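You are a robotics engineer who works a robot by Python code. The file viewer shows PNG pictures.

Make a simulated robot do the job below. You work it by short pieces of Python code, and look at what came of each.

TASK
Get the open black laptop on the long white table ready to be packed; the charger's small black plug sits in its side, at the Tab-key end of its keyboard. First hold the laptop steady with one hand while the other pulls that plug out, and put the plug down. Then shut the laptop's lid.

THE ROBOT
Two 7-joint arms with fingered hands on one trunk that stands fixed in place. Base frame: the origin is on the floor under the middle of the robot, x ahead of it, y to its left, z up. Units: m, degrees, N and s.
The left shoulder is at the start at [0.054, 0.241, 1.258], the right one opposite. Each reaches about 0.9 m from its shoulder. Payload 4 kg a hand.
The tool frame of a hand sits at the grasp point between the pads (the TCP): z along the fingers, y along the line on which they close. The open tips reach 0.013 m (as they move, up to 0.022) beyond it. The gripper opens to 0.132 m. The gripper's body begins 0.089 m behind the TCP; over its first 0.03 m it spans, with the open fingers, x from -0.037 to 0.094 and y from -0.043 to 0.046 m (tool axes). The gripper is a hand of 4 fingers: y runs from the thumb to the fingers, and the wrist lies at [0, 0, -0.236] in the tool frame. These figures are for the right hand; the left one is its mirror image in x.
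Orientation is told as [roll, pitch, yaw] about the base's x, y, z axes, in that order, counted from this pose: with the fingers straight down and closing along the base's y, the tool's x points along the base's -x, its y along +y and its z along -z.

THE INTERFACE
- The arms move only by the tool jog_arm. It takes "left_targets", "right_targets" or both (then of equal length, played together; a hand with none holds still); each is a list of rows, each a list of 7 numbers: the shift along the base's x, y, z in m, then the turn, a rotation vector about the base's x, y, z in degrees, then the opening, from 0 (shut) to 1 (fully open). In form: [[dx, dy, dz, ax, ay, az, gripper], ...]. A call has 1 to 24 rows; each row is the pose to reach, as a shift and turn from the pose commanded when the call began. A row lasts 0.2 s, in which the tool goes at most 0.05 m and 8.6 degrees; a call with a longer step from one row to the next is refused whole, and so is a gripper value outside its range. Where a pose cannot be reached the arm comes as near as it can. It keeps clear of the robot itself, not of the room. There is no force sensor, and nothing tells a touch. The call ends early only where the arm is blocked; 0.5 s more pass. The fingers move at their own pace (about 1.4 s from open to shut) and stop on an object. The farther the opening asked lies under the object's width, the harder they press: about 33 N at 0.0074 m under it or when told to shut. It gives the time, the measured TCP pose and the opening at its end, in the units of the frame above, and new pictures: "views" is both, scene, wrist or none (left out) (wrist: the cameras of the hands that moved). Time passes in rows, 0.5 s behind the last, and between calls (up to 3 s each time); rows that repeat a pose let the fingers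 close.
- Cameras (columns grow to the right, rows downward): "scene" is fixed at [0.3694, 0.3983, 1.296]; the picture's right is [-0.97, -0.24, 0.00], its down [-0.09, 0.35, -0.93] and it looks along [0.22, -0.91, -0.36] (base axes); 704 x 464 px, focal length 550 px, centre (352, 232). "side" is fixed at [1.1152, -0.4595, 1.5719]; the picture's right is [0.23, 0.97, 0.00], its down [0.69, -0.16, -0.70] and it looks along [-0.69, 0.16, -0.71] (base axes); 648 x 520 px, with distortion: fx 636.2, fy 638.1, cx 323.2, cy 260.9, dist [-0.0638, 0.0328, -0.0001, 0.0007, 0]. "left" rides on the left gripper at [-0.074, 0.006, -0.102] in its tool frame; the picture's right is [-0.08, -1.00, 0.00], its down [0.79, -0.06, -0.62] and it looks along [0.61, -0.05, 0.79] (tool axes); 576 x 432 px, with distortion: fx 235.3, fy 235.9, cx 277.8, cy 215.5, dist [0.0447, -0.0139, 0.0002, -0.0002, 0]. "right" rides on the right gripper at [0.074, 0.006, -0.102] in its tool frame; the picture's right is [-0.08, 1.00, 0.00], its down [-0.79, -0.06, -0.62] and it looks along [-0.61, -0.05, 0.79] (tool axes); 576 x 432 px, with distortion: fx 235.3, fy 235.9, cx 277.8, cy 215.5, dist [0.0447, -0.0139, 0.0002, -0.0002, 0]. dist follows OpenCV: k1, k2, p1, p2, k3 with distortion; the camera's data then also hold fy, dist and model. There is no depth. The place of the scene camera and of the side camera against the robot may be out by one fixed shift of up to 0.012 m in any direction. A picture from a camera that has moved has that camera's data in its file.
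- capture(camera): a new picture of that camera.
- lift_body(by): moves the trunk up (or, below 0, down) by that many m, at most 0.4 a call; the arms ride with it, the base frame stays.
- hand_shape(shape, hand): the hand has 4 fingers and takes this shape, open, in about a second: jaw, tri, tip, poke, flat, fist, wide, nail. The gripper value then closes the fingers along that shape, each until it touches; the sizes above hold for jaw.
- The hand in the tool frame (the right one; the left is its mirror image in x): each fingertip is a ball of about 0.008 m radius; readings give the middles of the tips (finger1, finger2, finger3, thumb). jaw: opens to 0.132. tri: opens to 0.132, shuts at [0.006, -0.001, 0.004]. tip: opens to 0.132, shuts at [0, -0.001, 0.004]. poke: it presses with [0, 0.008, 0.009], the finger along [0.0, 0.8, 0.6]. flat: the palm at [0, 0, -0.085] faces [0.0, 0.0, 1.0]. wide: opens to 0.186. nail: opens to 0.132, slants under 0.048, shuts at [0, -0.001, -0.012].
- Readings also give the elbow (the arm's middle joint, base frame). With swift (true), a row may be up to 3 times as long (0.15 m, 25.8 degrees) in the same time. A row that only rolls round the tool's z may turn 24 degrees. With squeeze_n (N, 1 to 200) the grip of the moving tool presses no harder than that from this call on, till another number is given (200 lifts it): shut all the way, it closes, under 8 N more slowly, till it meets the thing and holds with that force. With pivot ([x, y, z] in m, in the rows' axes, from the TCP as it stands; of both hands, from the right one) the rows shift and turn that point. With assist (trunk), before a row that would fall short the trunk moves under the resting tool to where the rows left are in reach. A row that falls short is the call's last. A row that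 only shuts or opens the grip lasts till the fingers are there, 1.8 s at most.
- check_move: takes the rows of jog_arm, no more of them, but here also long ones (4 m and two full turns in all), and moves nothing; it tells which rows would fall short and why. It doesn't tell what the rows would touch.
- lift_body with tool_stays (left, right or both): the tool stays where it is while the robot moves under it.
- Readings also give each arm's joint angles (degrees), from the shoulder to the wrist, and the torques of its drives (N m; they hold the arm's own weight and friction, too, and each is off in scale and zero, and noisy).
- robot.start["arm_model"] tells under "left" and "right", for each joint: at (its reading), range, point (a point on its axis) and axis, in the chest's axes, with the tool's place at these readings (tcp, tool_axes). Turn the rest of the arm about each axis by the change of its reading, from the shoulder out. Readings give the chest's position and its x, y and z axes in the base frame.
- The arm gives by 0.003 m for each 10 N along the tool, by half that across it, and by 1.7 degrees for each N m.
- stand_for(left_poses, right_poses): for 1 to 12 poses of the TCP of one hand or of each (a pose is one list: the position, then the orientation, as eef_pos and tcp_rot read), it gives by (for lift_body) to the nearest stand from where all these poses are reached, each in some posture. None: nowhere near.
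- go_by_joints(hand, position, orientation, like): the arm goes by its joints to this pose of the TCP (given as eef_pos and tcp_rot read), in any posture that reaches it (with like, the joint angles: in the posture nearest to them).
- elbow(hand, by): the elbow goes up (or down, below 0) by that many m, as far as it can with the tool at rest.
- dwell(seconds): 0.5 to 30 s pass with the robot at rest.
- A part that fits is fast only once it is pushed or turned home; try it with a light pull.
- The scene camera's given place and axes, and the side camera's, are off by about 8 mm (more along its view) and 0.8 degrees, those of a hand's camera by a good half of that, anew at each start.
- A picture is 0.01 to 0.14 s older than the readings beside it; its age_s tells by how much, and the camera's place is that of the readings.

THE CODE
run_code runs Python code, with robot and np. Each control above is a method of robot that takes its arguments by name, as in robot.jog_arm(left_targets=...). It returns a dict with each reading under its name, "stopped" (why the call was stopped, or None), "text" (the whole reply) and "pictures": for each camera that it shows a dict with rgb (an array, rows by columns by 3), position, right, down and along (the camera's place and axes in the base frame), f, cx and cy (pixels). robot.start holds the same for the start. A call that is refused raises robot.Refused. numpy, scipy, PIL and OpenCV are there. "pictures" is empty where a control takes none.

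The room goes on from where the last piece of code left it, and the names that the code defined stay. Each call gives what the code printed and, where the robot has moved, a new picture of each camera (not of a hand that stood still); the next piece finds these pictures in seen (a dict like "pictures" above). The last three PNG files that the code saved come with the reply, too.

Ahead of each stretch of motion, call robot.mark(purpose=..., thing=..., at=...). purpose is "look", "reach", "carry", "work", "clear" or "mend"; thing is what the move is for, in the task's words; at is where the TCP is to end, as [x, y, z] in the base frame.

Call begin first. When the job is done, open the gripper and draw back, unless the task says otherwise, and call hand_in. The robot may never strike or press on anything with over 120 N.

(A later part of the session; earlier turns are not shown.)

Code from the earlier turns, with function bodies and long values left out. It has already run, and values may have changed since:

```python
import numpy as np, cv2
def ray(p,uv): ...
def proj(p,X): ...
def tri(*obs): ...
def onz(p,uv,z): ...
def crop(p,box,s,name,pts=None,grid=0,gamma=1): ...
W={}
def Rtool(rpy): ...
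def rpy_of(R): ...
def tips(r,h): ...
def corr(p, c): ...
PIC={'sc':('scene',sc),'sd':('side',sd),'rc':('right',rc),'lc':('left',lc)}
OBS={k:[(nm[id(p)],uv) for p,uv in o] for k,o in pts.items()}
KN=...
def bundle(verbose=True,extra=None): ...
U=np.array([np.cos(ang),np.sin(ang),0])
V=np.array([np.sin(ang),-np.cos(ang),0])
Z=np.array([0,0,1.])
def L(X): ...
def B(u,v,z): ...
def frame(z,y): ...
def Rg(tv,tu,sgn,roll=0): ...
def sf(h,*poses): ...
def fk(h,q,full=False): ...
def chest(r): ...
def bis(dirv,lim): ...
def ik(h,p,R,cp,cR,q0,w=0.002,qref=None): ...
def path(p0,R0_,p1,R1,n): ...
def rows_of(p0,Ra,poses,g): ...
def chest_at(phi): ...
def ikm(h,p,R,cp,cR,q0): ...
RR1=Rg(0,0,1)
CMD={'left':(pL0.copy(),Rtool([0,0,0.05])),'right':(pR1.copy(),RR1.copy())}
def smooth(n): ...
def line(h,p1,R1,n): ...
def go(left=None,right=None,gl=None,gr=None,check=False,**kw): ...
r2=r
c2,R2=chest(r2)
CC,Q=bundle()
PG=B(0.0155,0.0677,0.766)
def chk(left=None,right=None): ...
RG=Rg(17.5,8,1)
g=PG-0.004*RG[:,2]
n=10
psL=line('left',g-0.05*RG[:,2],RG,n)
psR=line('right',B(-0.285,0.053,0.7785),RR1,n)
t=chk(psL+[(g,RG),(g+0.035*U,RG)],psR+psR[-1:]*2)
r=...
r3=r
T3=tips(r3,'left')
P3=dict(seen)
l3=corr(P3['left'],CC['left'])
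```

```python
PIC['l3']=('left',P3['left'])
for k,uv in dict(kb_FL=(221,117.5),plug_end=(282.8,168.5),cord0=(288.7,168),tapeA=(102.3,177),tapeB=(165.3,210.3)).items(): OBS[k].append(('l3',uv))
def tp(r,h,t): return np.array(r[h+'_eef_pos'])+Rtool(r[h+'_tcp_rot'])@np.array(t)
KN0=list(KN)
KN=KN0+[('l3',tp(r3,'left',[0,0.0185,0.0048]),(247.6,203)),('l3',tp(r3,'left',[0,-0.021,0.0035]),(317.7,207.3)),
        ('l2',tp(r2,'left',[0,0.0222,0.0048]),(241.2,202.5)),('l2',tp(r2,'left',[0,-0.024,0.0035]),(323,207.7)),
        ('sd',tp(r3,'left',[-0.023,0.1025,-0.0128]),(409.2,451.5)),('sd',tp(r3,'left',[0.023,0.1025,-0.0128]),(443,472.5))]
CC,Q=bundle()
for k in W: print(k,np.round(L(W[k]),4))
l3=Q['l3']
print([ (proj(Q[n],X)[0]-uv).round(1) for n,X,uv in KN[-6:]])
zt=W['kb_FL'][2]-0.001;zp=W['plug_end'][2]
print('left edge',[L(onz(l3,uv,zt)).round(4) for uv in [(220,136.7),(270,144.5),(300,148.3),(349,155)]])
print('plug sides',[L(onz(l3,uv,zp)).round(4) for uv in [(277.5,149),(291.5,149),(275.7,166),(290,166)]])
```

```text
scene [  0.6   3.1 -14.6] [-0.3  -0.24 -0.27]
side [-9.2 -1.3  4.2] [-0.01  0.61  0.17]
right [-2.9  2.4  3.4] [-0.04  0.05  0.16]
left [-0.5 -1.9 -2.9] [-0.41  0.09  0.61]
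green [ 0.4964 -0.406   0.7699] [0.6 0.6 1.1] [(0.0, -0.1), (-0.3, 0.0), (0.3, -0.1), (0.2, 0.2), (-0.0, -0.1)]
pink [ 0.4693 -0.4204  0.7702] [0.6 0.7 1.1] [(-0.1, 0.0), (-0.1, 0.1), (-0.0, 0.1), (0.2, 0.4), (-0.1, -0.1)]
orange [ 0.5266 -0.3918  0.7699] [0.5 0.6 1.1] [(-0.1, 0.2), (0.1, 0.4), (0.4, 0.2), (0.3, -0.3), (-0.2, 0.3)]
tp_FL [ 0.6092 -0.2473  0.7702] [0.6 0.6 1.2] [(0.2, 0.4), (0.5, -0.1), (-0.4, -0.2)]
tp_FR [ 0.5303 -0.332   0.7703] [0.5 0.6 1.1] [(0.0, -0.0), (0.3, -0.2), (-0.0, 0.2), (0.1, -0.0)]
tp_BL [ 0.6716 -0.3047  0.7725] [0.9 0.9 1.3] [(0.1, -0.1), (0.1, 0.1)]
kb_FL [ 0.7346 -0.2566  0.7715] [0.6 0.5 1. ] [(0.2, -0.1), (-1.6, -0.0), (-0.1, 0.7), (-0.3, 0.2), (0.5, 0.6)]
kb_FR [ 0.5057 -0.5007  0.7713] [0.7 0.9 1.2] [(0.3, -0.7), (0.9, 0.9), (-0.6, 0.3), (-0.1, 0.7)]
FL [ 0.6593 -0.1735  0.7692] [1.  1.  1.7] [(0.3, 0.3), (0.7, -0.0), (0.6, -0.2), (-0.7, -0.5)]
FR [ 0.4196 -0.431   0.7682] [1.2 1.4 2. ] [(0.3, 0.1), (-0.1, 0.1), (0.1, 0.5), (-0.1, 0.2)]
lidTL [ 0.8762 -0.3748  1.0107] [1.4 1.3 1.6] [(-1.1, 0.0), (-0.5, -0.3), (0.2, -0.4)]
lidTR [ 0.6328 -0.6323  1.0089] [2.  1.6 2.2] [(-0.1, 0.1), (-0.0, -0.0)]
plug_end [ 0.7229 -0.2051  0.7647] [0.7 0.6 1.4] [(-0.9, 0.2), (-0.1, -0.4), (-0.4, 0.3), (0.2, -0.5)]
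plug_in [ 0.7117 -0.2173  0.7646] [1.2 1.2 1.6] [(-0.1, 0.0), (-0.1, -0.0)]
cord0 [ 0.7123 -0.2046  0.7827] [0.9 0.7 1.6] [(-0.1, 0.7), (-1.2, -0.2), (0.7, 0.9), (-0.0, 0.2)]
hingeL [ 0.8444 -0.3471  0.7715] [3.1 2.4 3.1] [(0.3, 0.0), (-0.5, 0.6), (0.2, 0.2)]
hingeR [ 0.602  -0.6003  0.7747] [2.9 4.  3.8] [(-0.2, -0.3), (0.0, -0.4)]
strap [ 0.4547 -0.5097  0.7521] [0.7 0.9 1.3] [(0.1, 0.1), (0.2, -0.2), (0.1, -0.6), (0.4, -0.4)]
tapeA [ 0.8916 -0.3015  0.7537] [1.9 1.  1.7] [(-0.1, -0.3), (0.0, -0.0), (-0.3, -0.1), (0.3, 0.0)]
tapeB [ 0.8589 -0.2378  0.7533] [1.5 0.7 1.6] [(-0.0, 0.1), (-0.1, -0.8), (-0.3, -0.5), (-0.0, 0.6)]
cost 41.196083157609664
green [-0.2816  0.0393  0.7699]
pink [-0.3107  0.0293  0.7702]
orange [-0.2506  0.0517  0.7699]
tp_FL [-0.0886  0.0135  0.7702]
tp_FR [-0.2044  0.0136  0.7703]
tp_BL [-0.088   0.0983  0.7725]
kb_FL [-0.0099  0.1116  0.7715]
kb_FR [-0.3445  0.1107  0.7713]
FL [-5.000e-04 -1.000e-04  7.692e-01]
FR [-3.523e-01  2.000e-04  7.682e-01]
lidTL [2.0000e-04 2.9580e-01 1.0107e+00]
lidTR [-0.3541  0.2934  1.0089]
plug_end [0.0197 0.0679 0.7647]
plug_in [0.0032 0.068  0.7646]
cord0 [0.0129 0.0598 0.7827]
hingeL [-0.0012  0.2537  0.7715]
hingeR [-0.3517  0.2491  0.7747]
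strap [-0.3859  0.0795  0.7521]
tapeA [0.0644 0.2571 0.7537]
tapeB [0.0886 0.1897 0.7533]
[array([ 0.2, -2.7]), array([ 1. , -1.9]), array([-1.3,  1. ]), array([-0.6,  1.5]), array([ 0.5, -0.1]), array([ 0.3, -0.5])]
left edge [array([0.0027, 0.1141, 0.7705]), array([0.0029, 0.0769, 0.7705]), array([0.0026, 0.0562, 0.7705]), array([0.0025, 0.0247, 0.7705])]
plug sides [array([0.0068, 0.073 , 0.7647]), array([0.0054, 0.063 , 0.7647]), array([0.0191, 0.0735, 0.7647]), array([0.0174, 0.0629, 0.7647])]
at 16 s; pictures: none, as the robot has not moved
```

```python
o,v=ray(l3,(282.7,205.2));pin=tp(r3,'left',[0,-0.00125,0.004]);Pp=o+v*np.linalg.norm(pin-o)
print(L(pin).round(4),L(Pp).round(4))
tgt=B(0.0137,0.068,0.766)
d=tgt-Pp;print('delta',(L(tgt)-L(Pp)).round(4))
p0=CMD['left'][0]
ss=[0.15,0.4,0.65,0.85,0.96,1.0]
ps=[(p0+d*s-V*0.003*np.sin(np.pi*s),RG) for s in ss]
t=chk(ps+[(p0+d+0.035*U,RG)]);print(t)
if t.startswith('every row'):
    robot.mark(purpose='reach',thing="the charger's plug",at=[float(x) for x in np.array(r3['left_eef_pos'])+d])
    r=go(ps,None,None,None,views='both');r4=r
    l4=corr(r['pictures']['left'],CC['left'])
    crop(l4,(220,150,350,260),8,'a.png',pts=proj(l4,[W[k] for k in W]),grid=10,gamma=.7)
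    crop(r['pictures']['side'],(390,400,490,490),9,'c.png',grid=10,gamma=.7)
```

```text
[0.023  0.0546 0.8117] [0.0241 0.0547 0.8124]
delta [-0.0104  0.0133 -0.0464]
every row is in reach
left fingertips at the last pose, as now bent (base frame): [[0.794, -0.263, 0.814], [0.754, -0.198, 0.769], [0.826, -0.231, 0.806], [0.726, -0.171, 0.759]]
t: 17.4
left_eef_pos: [0.7157, -0.2079, 0.7711]
left_tcp_rot: [17.4, -7.7, -135.3]
left_gripper_width: 0.0226
left_shape: tip
left_fingertips: [[-0.0236, 0.1032, -0.0135], [0.0007, 0.0189, 0.0055], [0.0226, 0.1019, -0.0126], [-0.0007, -0.0199, 0.0031]]
left_joint angles: [124.7, -13.9, 84.9, 49.0, 96.1, 67.8, -161.8]
left_joint torques: [18.85, -0.59, 1.5, 0.74, -0.18, -0.3, -0.16]
left_elbow: [0.5147, 0.1312, 1.0093]
right_eef_pos: [0.5055, -0.418, 0.7831]
right_tcp_rot: [0.3, 0.3, -132.9]
right_gripper_width: 0.0335
right_shape: jaw
right_fingertips: [[0.0228, 0.0257, 0.0065], [0.0, 0.0256, 0.006], [-0.0229, 0.0248, 0.0067], [0.0, -0.0266, 0.0049]]
right_joint angles: [143.5, 88.1, 72.1, 125.0, -88.6, -90.9, 79.7]
right_joint torques: [2.91, -3.24, 1.87, -1.0, -0.16, -0.03, 0.0]
right_elbow: [0.2333, -0.5803, 1.0088]
left joints allow a turn about the tool's z of: [10.0, -230.0]
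trunk travel left (down, up): [-0.029, 0.322]
chest position: [0.1733, 0.0011, 1.018]
chest axes: [[0.8321, -0.0006, -0.5546], [0.0, 1.0, -0.0012], [0.5546, 0.001, 0.8321]]
left cmd [0.0126 0.0649 0.7706] meas [0.0128 0.0646 0.7711] rot err [0.1 0.2 0.1]
right cmd [-0.285   0.053   0.7785] meas [-0.2842  0.0541  0.7831] rot err [ 0.  -0.4  0.1]
Traceback (most recent call last):
  File "code26", line 15, in <module>
    crop(r['pictures']['side'],(390,400,490,490),9,'c.png',grid=10,gamma=.7)
         ~~~~~~~~~~~~~^^^^^^^^
KeyError: 'side'
at 17 s; pictures: scene, left, side, a.png
```

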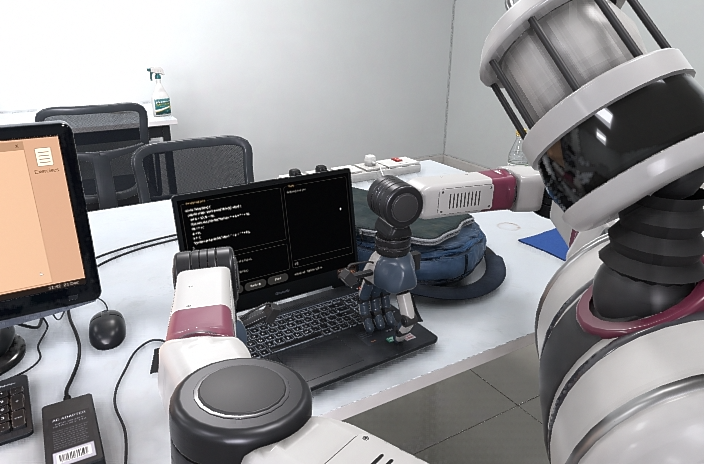

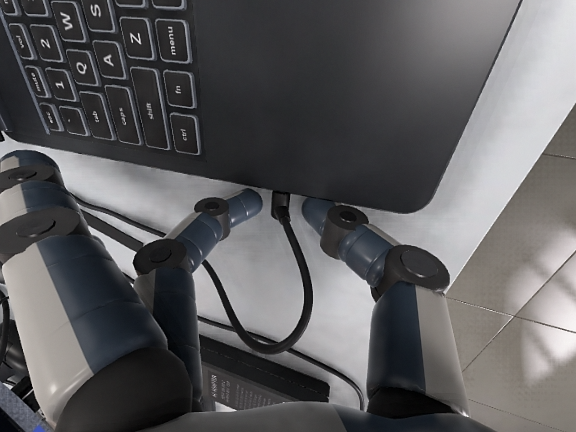

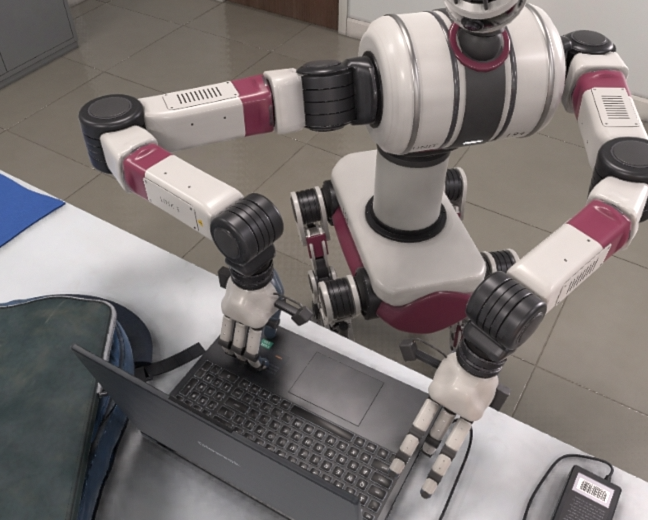

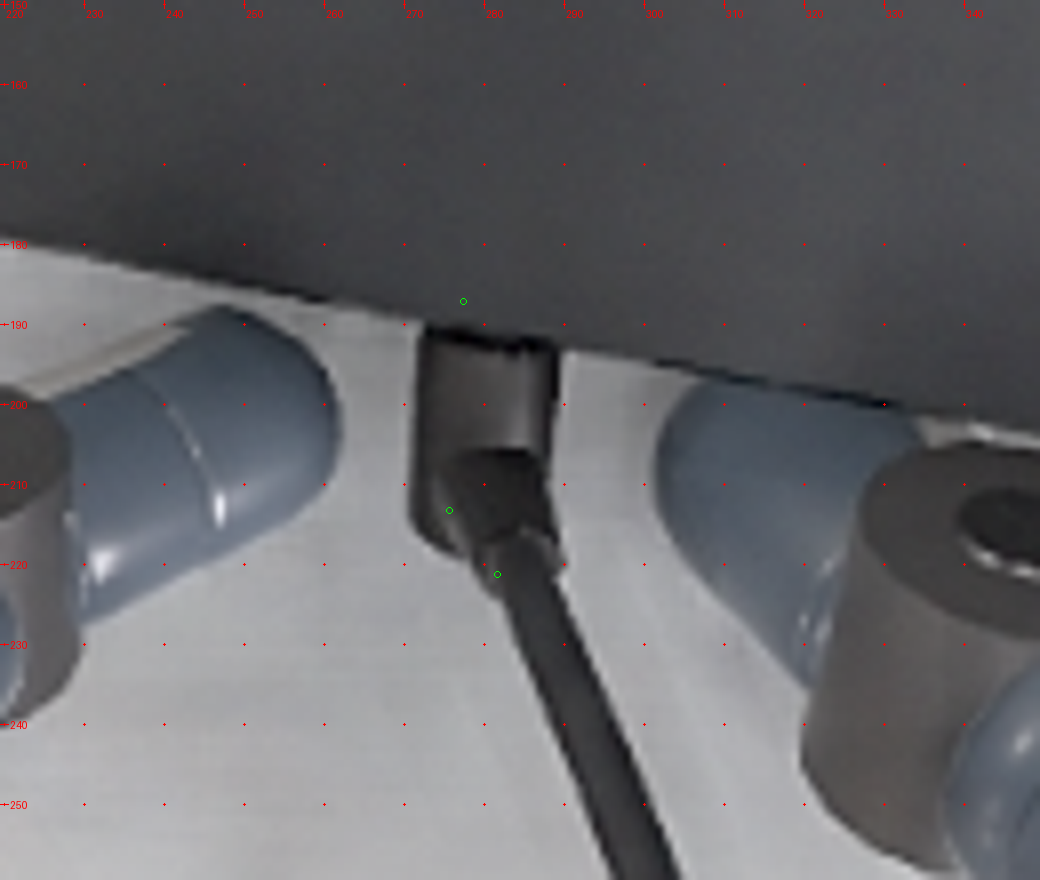

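```python
robot.mark(purpose='work',thing="the charger's plug (pinch it and pull it out)",at=[float(x) for x in CMD['left'][0]+0.035*U])
p=CMD['left'][0]+0.0007*V
r=go([(p,RG)]*3,None,[0.09,0,0],None,views='wrist',squeeze_n=28);r5=r
crop(r['pictures']['left'],(220,150,350,260),8,'a.png',grid=10,gamma=.7)
```

```text
t: 19.1
left_eef_pos: [0.7175, -0.2101, 0.7684]
left_tcp_rot: [17.6, -7.6, -135.5]
left_gripper_width: 0.0117
left_shape: tip
left_fingertips: [[-0.023, 0.0872, 0.0007], [-0.0008, 0.0089, 0.0038], [0.0229, 0.0868, -0.0001], [0.0002, -0.0133, 0.0018]]
left_joint angles: [124.6, -14.2, 84.9, 48.7, 96.1, 67.6, -162.0]
left_joint torques: [21.18, -1.66, 2.71, 1.34, 0.35, -0.11, -0.15]
left_elbow: [0.5213, 0.1287, 1.0088]
right_eef_pos: [0.5058, -0.4184, 0.7832]
right_tcp_rot: [0.0, 0.2, -132.9]
right_gripper_width: 0.0328
right_shape: jaw
right_fingertips: [[0.0234, 0.0243, 0.0054], [0.0, 0.0256, 0.006], [-0.0227, 0.0258, 0.005], [0.0, -0.0266, 0.0049]]
right_joint angles: [143.6, 88.0, 72.1, 124.7, -88.2, -91.1, 79.5]
right_joint torques: [2.54, -3.86, 1.9, -0.73, -0.28, 0.25, -0.03]
right_elbow: [0.2334, -0.5788, 1.0125]
left joints allow a turn about the tool's z of: [10.0, -190.0]
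trunk travel left (down, up): [-0.029, 0.322]
chest position: [0.174, 0.0009, 1.0178]
chest axes: [[0.8316, -0.0005, -0.5554], [0.0, 1.0, -0.0009], [0.5554, 0.0007, 0.8316]]
left cmd [0.0126 0.0656 0.7706] meas [0.0124 0.0674 0.7684] rot err [ 0.1  0.  -0.1]
right cmd [-0.285   0.053   0.7785] meas [-0.2843  0.0546  0.7832] rot err [ 0.1 -0.1  0.1]
at 19 s; pictures: scene, left, side, a.png
```

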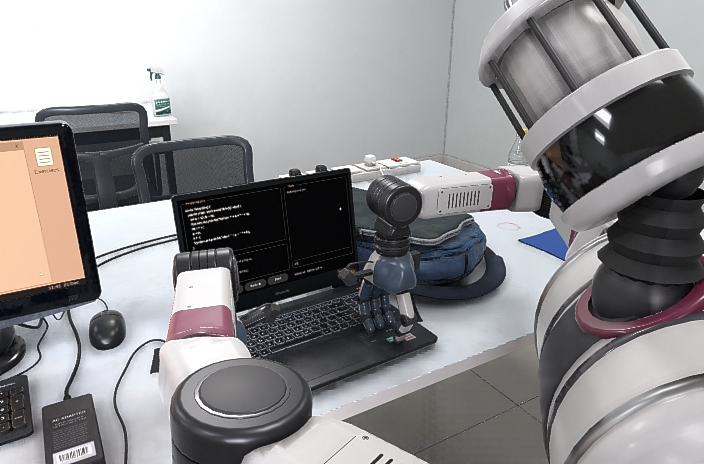

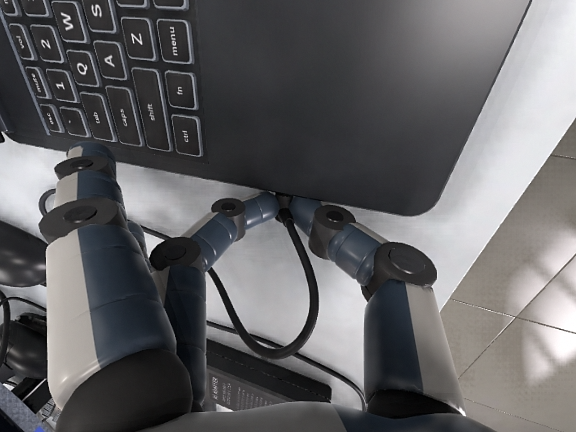

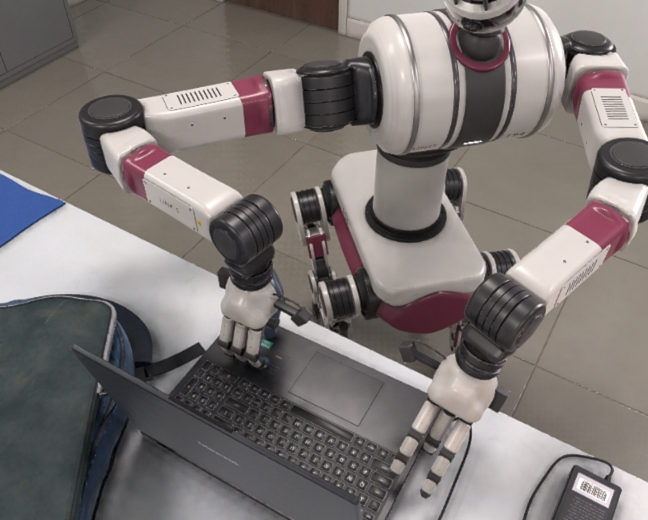

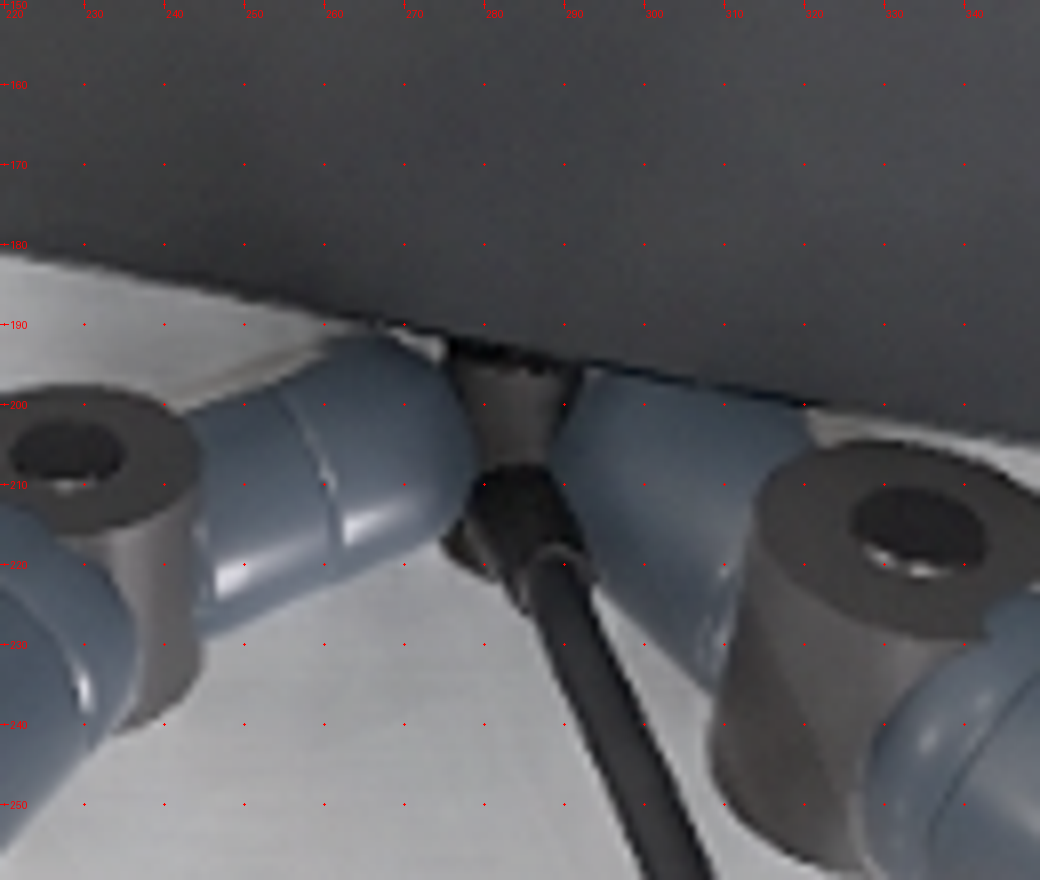

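```python
p=CMD['left'][0]+0.001*V-0.0012*Z
ps=[(p+U*s,RG) for s in (0.001,0.003,0.006,0.0095,0.0135,0.018,0.023,0.027,0.03)]
t=chk(ps);print(t)
if t.startswith('every row'):
    r=go(ps,None,None,None,views='wrist');r6=r
    crop(r['pictures']['left'],(220,130,350,260),8,'a.png',grid=10,gamma=.7)
```

```text
every row is in reach
left fingertips at the last pose, as now bent (base frame): [[0.783, -0.262, 0.796], [0.745, -0.196, 0.767], [0.815, -0.23, 0.789], [0.729, -0.181, 0.761]]
t: 21.5
left_eef_pos: [0.7386, -0.1888, 0.7677]
left_tcp_rot: [17.7, -7.8, -135.5]
left_gripper_width: 0.0094
left_shape: tip
left_fingertips: [[-0.0228, 0.0762, 0.0037], [-0.0003, 0.0086, 0.0044], [0.0236, 0.0758, 0.0035], [0.0007, -0.012, 0.0028]]
left_joint angles: [123.9, -12.8, 85.6, 45.5, 96.8, 68.1, -166.8]
left_joint torques: [20.08, 0.12, 1.38, 0.16, -0.09, -0.06, -0.17]
left_elbow: [0.5188, 0.1357, 1.0055]
right_eef_pos: [0.504, -0.4179, 0.7839]
right_tcp_rot: [0.4, 0.1, -132.9]
right_gripper_width: 0.0337
right_shape: jaw
right_fingertips: [[0.0234, 0.0243, 0.0054], [0.0, 0.0251, 0.0038], [-0.0235, 0.0234, 0.0045], [0.0002, -0.0251, 0.0032]]
right_joint angles: [143.5, 88.0, 72.1, 125.0, -88.7, -90.9, 79.7]
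right_joint torques: [2.47, -3.21, 1.8, -0.59, 0.18, 0.08, 0.02]
right_elbow: [0.2334, -0.5788, 1.0125]
left joints allow a turn about the tool's z of: [0.0, -340.0]
trunk travel left (down, up): [-0.029, 0.322]
chest position: [0.1737, 0.0008, 1.0179]
chest axes: [[0.8318, -0.0004, -0.5551], [0.0, 1.0, -0.0008], [0.5551, 0.0007, 0.8318]]
left cmd [0.0426 0.0666 0.7694] meas [0.0424 0.0683 0.7677] rot err [-0.1  0.1 -0.1]
right cmd [-0.285   0.053   0.7785] meas [-0.2851  0.053   0.7839] rot err [-0.2 -0.4  0.1]
at 21 s; pictures: scene, left, side, a.png
```

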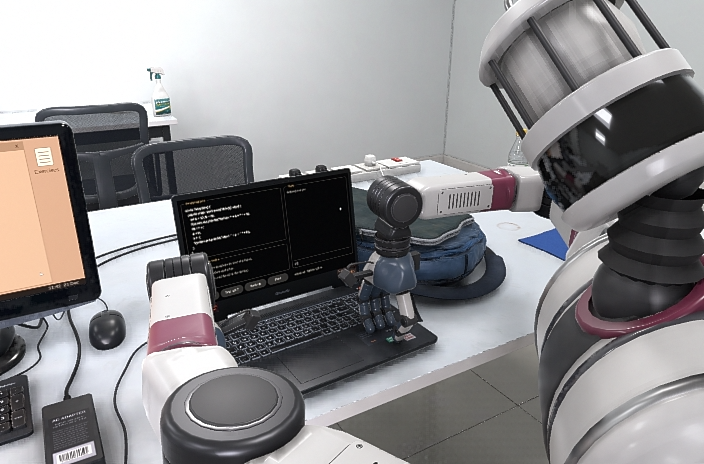

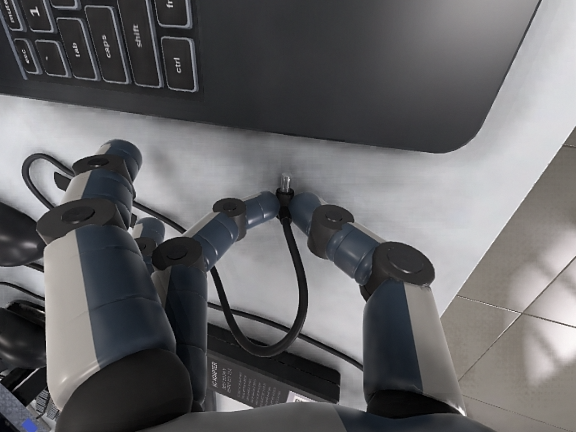

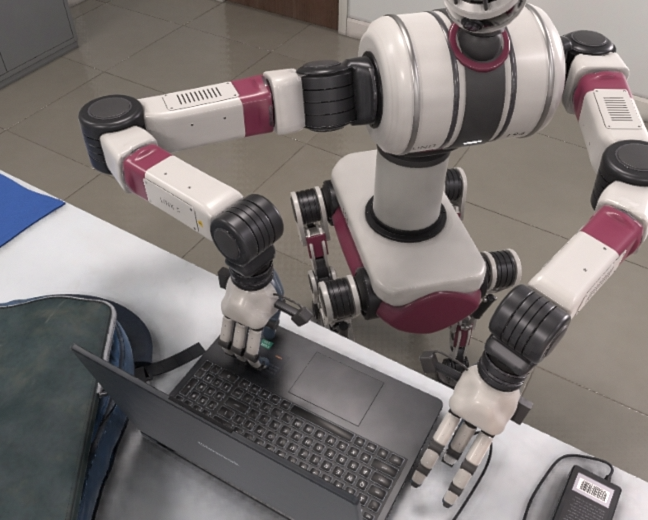

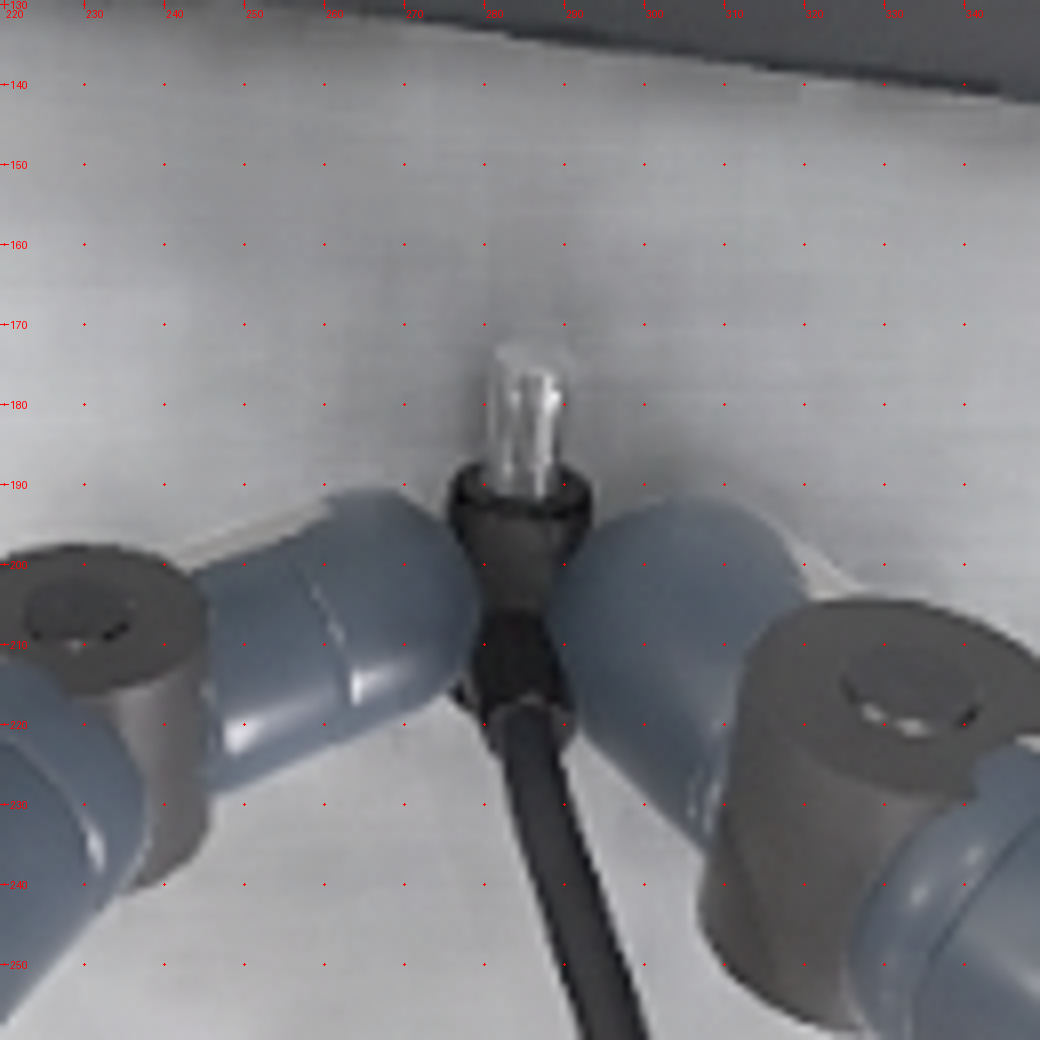

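```python
pa=CMD['left'][0].copy()
for tv,tu in ((13,2),(14,0),(15,0),(16,0),(17.5,0)):
    Rn=Rg(tv,tu,1);pb=pa+0.038*U-0.004*V-0.0035*Z
    ps=[(p+Z*0.005*np.sin(np.pi*s),R) for (p,R),s in zip(line('left',pb,Rn,7),smooth(7))]
    t=chk(ps+[(pb-0.04*Rn[:,2],Rn)]);print(tv,tu,t,ikm('left',pb,Rn,c2,R2,np.array(r6['left_joint angles']))[0].round())
    if t.startswith('every row'): break
if t.startswith('every row'):
    robot.mark(purpose='carry',thing="the charger's plug",at=[float(x) for x in pb])
    r=go(ps,None,None,None,views='wrist');r7=r
    crop(r['pictures']['left'],(200,130,370,290),6,'a.png',grid=10,gamma=.7)
    print([L(t).round(4) for t in tips(r,'left')])
```

```text
13 2 left hand would fall short: row 5, 6, 7 (row 5: the arm would meet the robot's body; short by 0.008 m and 1.0 degrees; another posture of the arm reaches the last pose; with assist the robot looks for a place from which the rows are in reach)
left fingertips at the last pose, as now bent (base frame): [[0.795, -0.22, 0.816], [0.763, -0.158, 0.8], [0.826, -0.186, 0.814], [0.747, -0.144, 0.798]] [ 123.  -15.   89.   39.   90.   76. -170.]
14 0 left hand would fall short: row 6, 7 (row 6: the arm would meet the robot's body; short by 0.004 m and 1.0 degrees; another posture of the arm reaches the last pose; with assist the robot looks for a place from which the rows are in reach)
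left fingertips at the last pose, as now bent (base frame): [[0.794, -0.22, 0.817], [0.761, -0.158, 0.8], [0.824, -0.186, 0.816], [0.746, -0.144, 0.797]] [ 124.  -14.   88.   42.   88.   75. -166.]
15 0 every row is in reach
left fingertips at the last pose, as now bent (base frame): [[0.793, -0.22, 0.818], [0.761, -0.158, 0.8], [0.824, -0.185, 0.817], [0.746, -0.144, 0.797]] [ 124.  -13.   87.   45.   88.   74. -165.]
t: 23.6
left_eef_pos: [0.7605, -0.1577, 0.7664]
left_tcp_rot: [14.8, -0.2, -133.2]
left_gripper_width: 0.0087
left_shape: tip
left_fingertips: [[-0.0228, 0.0762, 0.0037], [-0.0003, 0.0086, 0.0044], [0.0228, 0.0782, 0.0036], [0.0, -0.011, 0.0024]]
left_joint angles: [125.7, -13.9, 82.1, 42.7, 94.1, 71.3, -166.2]
left_joint torques: [20.3, 0.27, 1.79, -0.09, -0.12, -0.1, -0.11]
left_elbow: [0.519, 0.1284, 1.0098]
right_eef_pos: [0.5041, -0.418, 0.7843]
right_tcp_rot: [0.1, 0.2, -132.9]
right_gripper_width: 0.0323
right_shape: jaw
right_fingertips: [[0.0237, 0.0238, 0.0045], [0.0, 0.0251, 0.0038], [-0.0229, 0.0252, 0.0057], [0.0001, -0.0253, 0.0036]]
right_joint angles: [143.6, 88.1, 72.1, 124.7, -88.4, -90.9, 79.5]
right_joint torques: [2.94, -3.85, 1.69, -0.01, 0.04, -0.07, 0.12]
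right_elbow: [0.2334, -0.5788, 1.0125]
left joints allow a turn about the tool's z of: [0.0, -330.0]
trunk travel left (down, up): [-0.029, 0.322]
chest position: [0.1738, 0.0009, 1.0179]
chest axes: [[0.8317, -0.0005, -0.5552], [0.0, 1.0, -0.0009], [0.5552, 0.0007, 0.8317]]
left cmd [0.0806 0.0626 0.7659] meas [0.0801 0.0631 0.7664] rot err [-0.   0.3 -0.2]
right cmd [-0.285   0.053   0.7785] meas [-0.2851  0.0531  0.7843] rot err [ 0.1 -0.2  0.1]
[array([0.0571, 0.1376, 0.7824]), array([0.0798, 0.0725, 0.7643]), array([0.1027, 0.1397, 0.7828]), array([0.0801, 0.0531, 0.7613])]
at 24 s; pictures: scene, left, side, a.png
```

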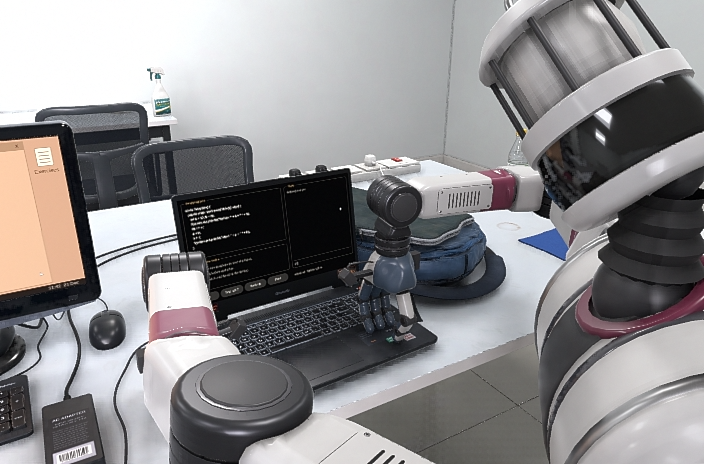

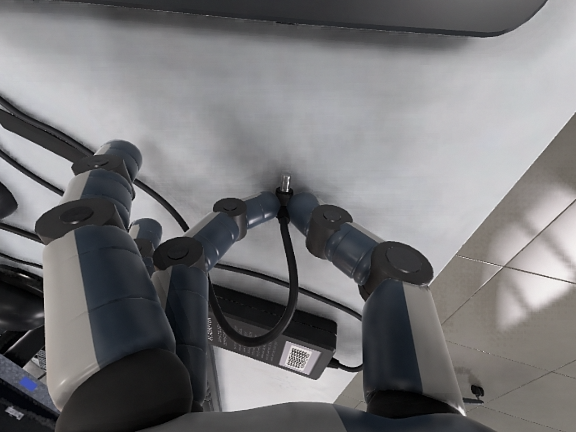

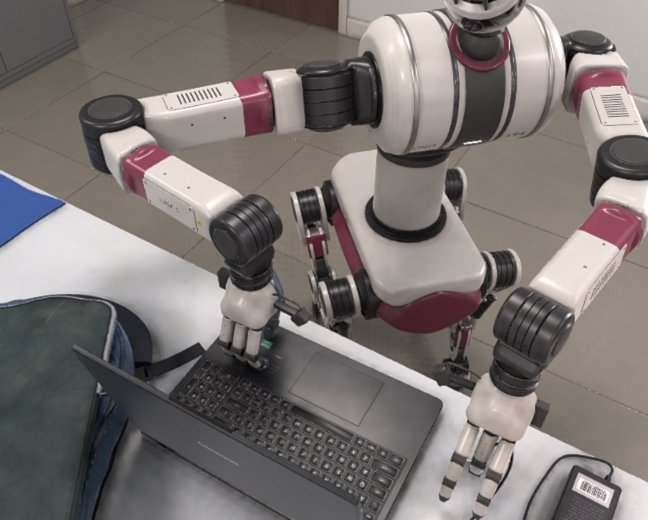

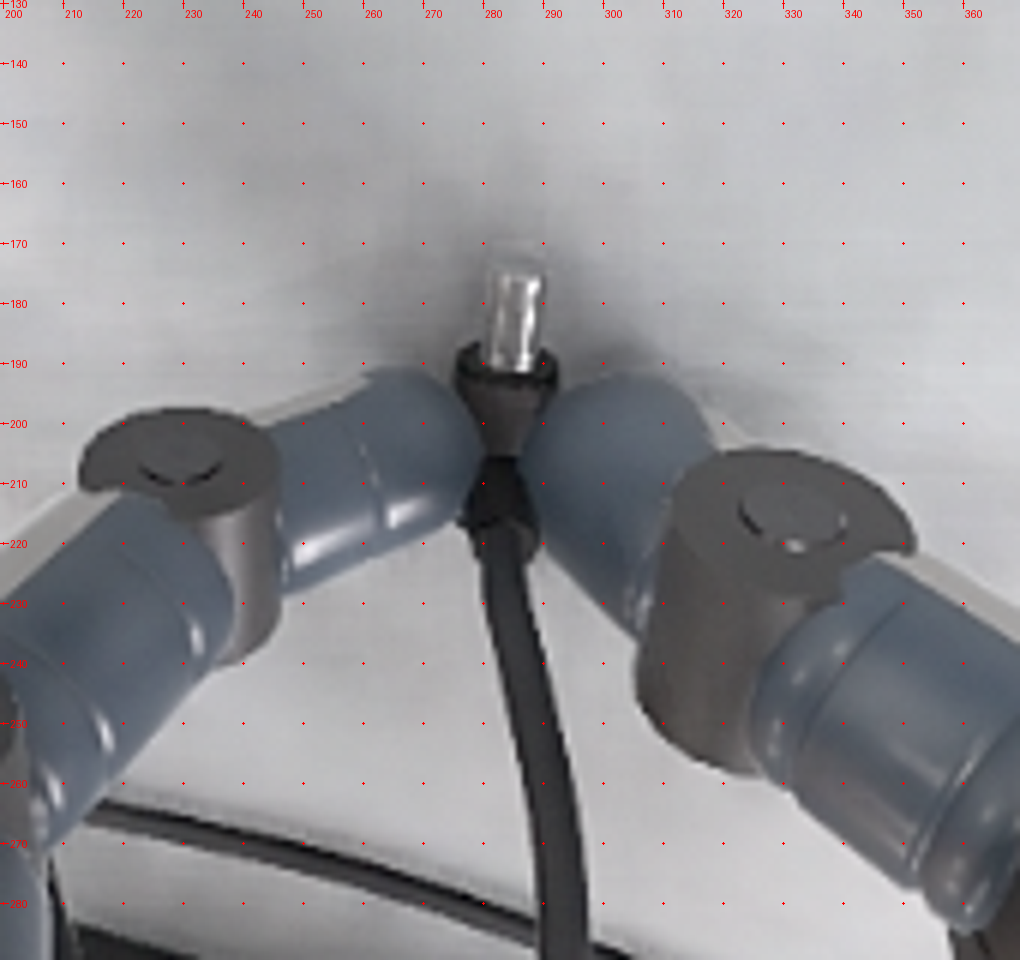

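```python
pa,Rn=CMD['left']
robot.mark(purpose='clear',thing="the charger's plug",at=[float(x) for x in B(0.08,-0.07,0.93)])
gs=[0.1,0.16,0.24,0.32,0.38]
ps=[(pa+Z*dz,Rn) for dz in (0,0.001,0.003,0.006,0.009)]
r=go(ps,None,gs,None,views='wrist');r8=r
crop(r['pictures']['left'],(130,100,450,380),3,'a.png',grid=20,gamma=.7)
```

```text
t: 25.5
left_eef_pos: [0.761, -0.1585, 0.7744]
left_tcp_rot: [14.7, -0.1, -133.2]
left_gripper_width: 0.059
left_shape: tip
left_fingertips: [[-0.0228, 0.1018, -0.0124], [0.0005, 0.0327, 0.0045], [0.0229, 0.1026, -0.0127], [0.0, -0.045, 0.003]]
left_joint angles: [126.4, -14.3, 82.6, 41.8, 94.6, 72.2, -166.8]
left_joint torques: [18.9, -0.82, 0.82, 0.5, 0.12, 0.42, -0.19]
left_elbow: [0.518, 0.1272, 1.0201]
right_eef_pos: [0.5043, -0.4182, 0.7842]
right_tcp_rot: [0.2, 0.1, -132.9]
right_gripper_width: 0.0329
right_shape: jaw
right_fingertips: [[0.0237, 0.0238, 0.0045], [-0.0003, 0.0247, 0.0045], [-0.0226, 0.0244, 0.0053], [0.0, -0.026, 0.0038]]
right_joint angles: [143.6, 88.0, 72.1, 124.7, -88.5, -91.0, 79.6]
right_joint torques: [2.62, -3.34, 1.87, -0.23, 0.38, -0.05, 0.05]
right_elbow: [0.2334, -0.5788, 1.0125]
left joints allow a turn about the tool's z of: [0.0, -300.0]
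trunk travel left (down, up): [-0.029, 0.322]
chest position: [0.1737, 0.0008, 1.0179]
chest axes: [[0.8318, -0.0004, -0.5551], [0.0, 1.0, -0.0007], [0.5551, 0.0006, 0.8318]]
left cmd [0.0806 0.0626 0.7749] meas [0.0798 0.064  0.7744] rot err [ 0.1  0.3 -0.2]
right cmd [-0.285   0.053   0.7785] meas [-0.2852  0.0534  0.7842] rot err [-0.1 -0.2  0.1]
at 25 s; pictures: scene, left, side, a.png
```

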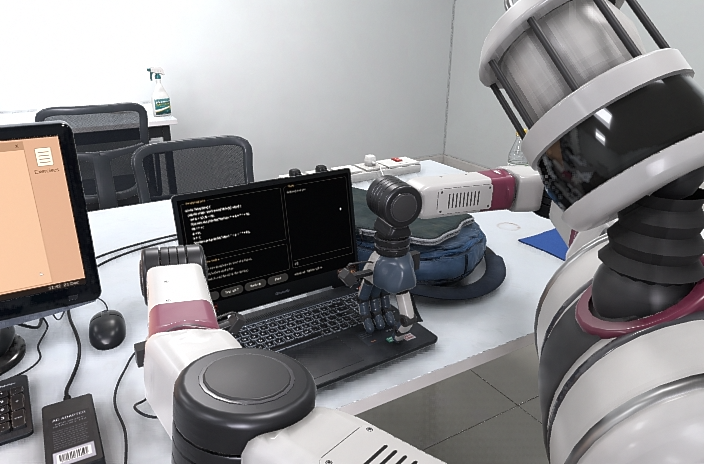

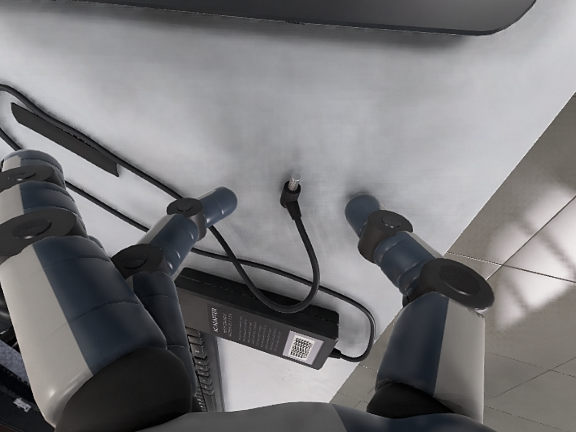

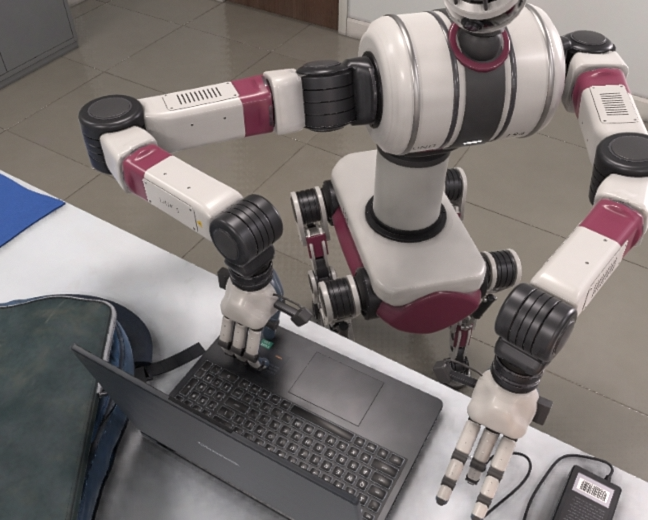

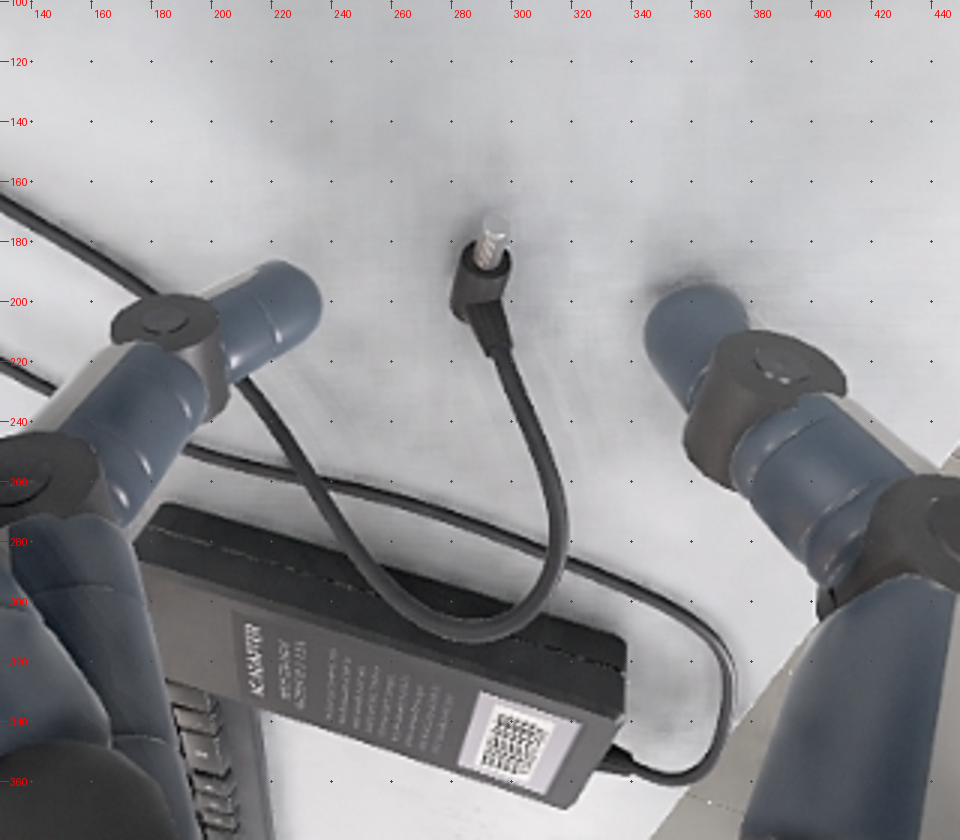

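```python
def onu(p,uv,u):
    o,v=ray(p,uv);t=(u-L(o)[0])/(v@U);return L(o+t*v)
Qd=Q['sd']
print([onu(Qd,uv,-0.355).round(4) for uv in [(141,432),(70.5,348.5),(74,343.5)]],[onu(Qd,uv,0.001).round(4) for uv in [(360,497.5),(357,504)]])
print([onu(Q['sc'],uv,0.002).round(4) for uv in [(171,196),(174,195),(192.5,326),(196,325)]])
HV,HZ=0.250,0.774
def poseF(u,v,z,tv,g):
    R=Rg(tv,0,1);return (B(u,v,z)-R@np.array([0,0.066*g+0.008,0.005]),R)
from scipy.interpolate import CubicSpline,PchipInterpolator
def spline(way,n,ease=True):
    way=np.array(way,float);d=np.r_[0,np.cumsum(np.linalg.norm(np.diff(way[:,:3],axis=0),axis=1)+1e-4)]
    f=PchipInterpolator(d/d[-1],way,axis=0);return f(smooth(n) if ease else np.arange(1,n+1)/n)
UL=-0.2
n=16
F0=L(CMD['right'][0]+RR1@np.array([0,0.066*0.25+0.008,0.005]))
wr=spline([[*F0,0,0.25],[-0.283,0.083,0.82,1,0.28],[-0.25,0.15,0.96,12,0.55],[-0.21,0.25,1.04,22,0.7],[UL,0.305,1.047,24,0.7],[UL,0.335,1.02,23,0.7],[UL,0.328,0.985,22,0.7]],n)
psR=[poseF(*w) for w in wr];gR=wr[:,4]
l0=L(CMD['left'][0])
wl=spline([[*l0,15,0.38],[l0[0],l0[1]-0.009,l0[2]+0.04,15.5,0.45],[l0[0],0.02,0.88,18,0.7],[0.09,-0.06,0.93,20,1],[0.10,-0.14,0.94,20,1]],n)
psL=[(B(*w[:3]),Rg(w[3],0,1)) for w in wl];gL=np.clip(wl[:,4],0,1)
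def arc(th,r=0.222,h=0.016):
    t=np.radians(th);return HV-r*np.cos(t)+h*np.sin(t),HZ+r*np.sin(t)+h*np.cos(t)
print(arc(100),arc(0))
print(wr.round(3))
print(chk(psL,psR))
ths=np.linspace(100,0,8)
print(chk(None,psR+[poseF(UL,*arc(t),2+20*t/100,0.7) for t in ths]))
```

```text
[array([-0.355 ,  0.2539,  0.7603]), array([-0.355 ,  0.2973,  1.0064]), array([-0.355 ,  0.2911,  1.0084])] [array([1.0000e-03, 2.9370e-01, 1.0142e+00]), array([1.0000e-03, 2.9940e-01, 1.0117e+00])]
[array([0.002 , 0.2882, 1.0131]), array([0.002 , 0.2681, 1.0203]), array([0.002 , 0.2513, 0.7801]), array([0.002 , 0.2276, 0.7942])]
(np.float64(0.3043068194902539), np.float64(0.9898489503260394)) (np.float64(0.027999999999999997), np.float64(0.79))
[[-0.285  0.079  0.791  0.261  0.259]
 [-0.283  0.082  0.813  0.791  0.274]
 [-0.281  0.087  0.838  1.736  0.301]
 [-0.277  0.096  0.867  3.444  0.347]
 [-0.27   0.11   0.897  5.847  0.41 ]
 [-0.261  0.127  0.927  8.681  0.479]
 [-0.252  0.147  0.956 11.546  0.541]
 [-0.241  0.168  0.982 14.386  0.594]
 [-0.229  0.195  1.009 17.461  0.648]
 [-0.218  0.224  1.03  20.221  0.687]
 [-0.209  0.254  1.041 22.188  0.7  ]
 [-0.202  0.286  1.046 23.642  0.7  ]
 [-0.2    0.314  1.044 23.893  0.7  ]
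 [-0.2    0.334  1.023 23.11   0.7  ]
 [-0.2    0.334  1.003 22.501  0.7  ]
 [-0.2    0.328  0.985 22.     0.7  ]]
every row is in reach
left fingertips at the last pose, as now bent (base frame): [[0.678, -0.085, 0.983], [0.65, -0.028, 0.944], [0.71, -0.053, 0.983], [0.602, 0.016, 0.921]]
right fingertips at the last pose, as now bent (base frame): [[0.759, -0.509, 0.972], [0.743, -0.525, 0.971], [0.728, -0.542, 0.972], [0.709, -0.493, 0.955]]
every row is in reach
right fingertips at the last pose, as now bent (base frame): [[0.538, -0.303, 0.787], [0.522, -0.319, 0.787], [0.507, -0.336, 0.787], [0.485, -0.285, 0.787]]
at 26 s; pictures: scene, left, side
```

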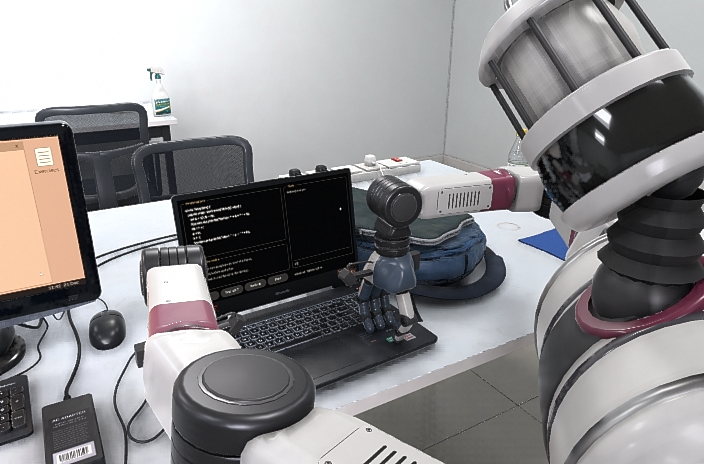

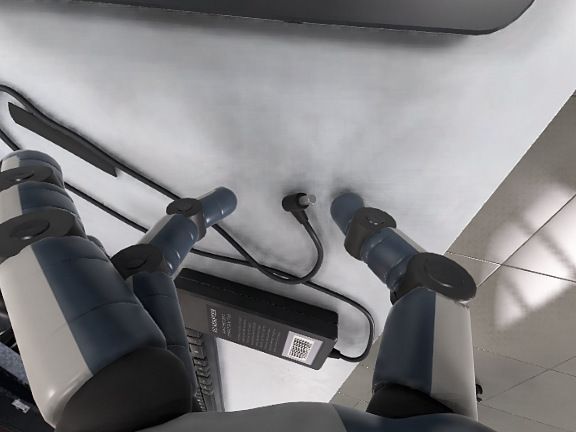

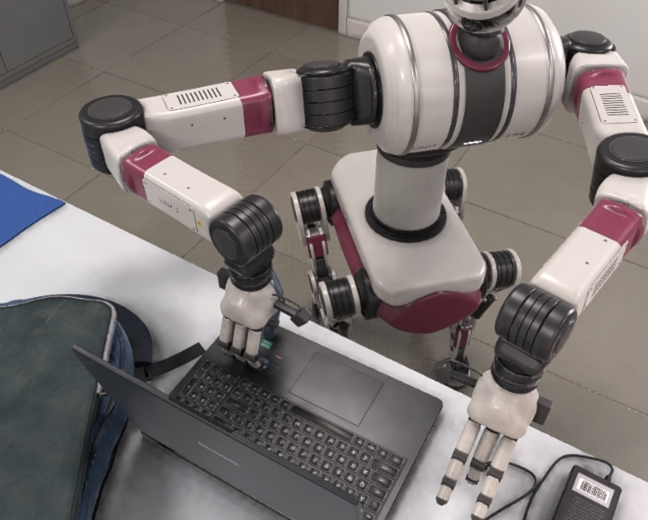

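```python
robot.mark(purpose='reach',thing="the laptop's lid (the left hand draws back from the plug)",at=[float(x) for x in psR[-1][0]])
r=go(psL,psR,gL,gR);r9=r
print([L(t).round(4) for t in tips(r,'right')])
```

```text
t: 30.1
left_eef_pos: [0.6278, -0.0055, 0.9386]
left_tcp_rot: [20.0, -0.1, -133.0]
left_gripper_width: 0.132
left_shape: tip
left_fingertips: [[-0.0236, 0.104, -0.012], [0.0005, 0.0736, 0.0046], [0.0233, 0.103, -0.0118], [-0.0004, -0.0764, 0.0035]]
left_joint angles: [147.3, 24.7, 90.6, 105.4, 99.9, 78.5, -140.6]
left_joint torques: [17.05, 0.09, 4.07, -2.02, -0.17, -0.04, -0.08]
left_elbow: [0.4929, 0.3559, 1.1247]
right_eef_pos: [0.7255, -0.5096, 0.9673]
right_tcp_rot: [22.1, -0.3, -133.0]
right_gripper_width: 0.0912
right_shape: jaw
right_fingertips: [[0.023, 0.0535, 0.0062], [0.0006, 0.0546, 0.0051], [-0.0228, 0.0542, 0.0058], [0.0001, -0.0549, 0.0038]]
right_joint angles: [155.6, 60.4, 76.2, 80.7, -97.1, -94.9, 59.7]
right_joint torques: [14.95, -6.14, 7.9, -1.68, -0.25, 0.28, 0.02]
right_elbow: [0.3643, -0.523, 1.0934]
left joints allow a turn about the tool's z of: [30.0, -320.0]
right joints allow a turn about the tool's z of: [110.0, -230.0]
trunk travel left (down, up): [-0.029, 0.322]
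chest position: [0.1781, 0.0001, 1.0119]
chest axes: [[0.8213, 0.0001, -0.5705], [0.0, 1.0, 0.0001], [0.5705, 0.0, 0.8213]]
left cmd [ 0.1  -0.14  0.94] meas [ 0.1009 -0.1377  0.9386] rot err [-0.1  0.1  0. ]
right cmd [-0.2     0.2759  0.9693] meas [-0.2011  0.2775  0.9673] rot err [-0.3  0.1  0. ]
[array([-0.1781,  0.3294,  0.9816]), array([-0.2005,  0.33  ,  0.9831]), array([-0.2239,  0.3299,  0.9824]), array([-0.2012,  0.2281,  0.9431])]
at 30 s; pictures: scene, right, left, side
```

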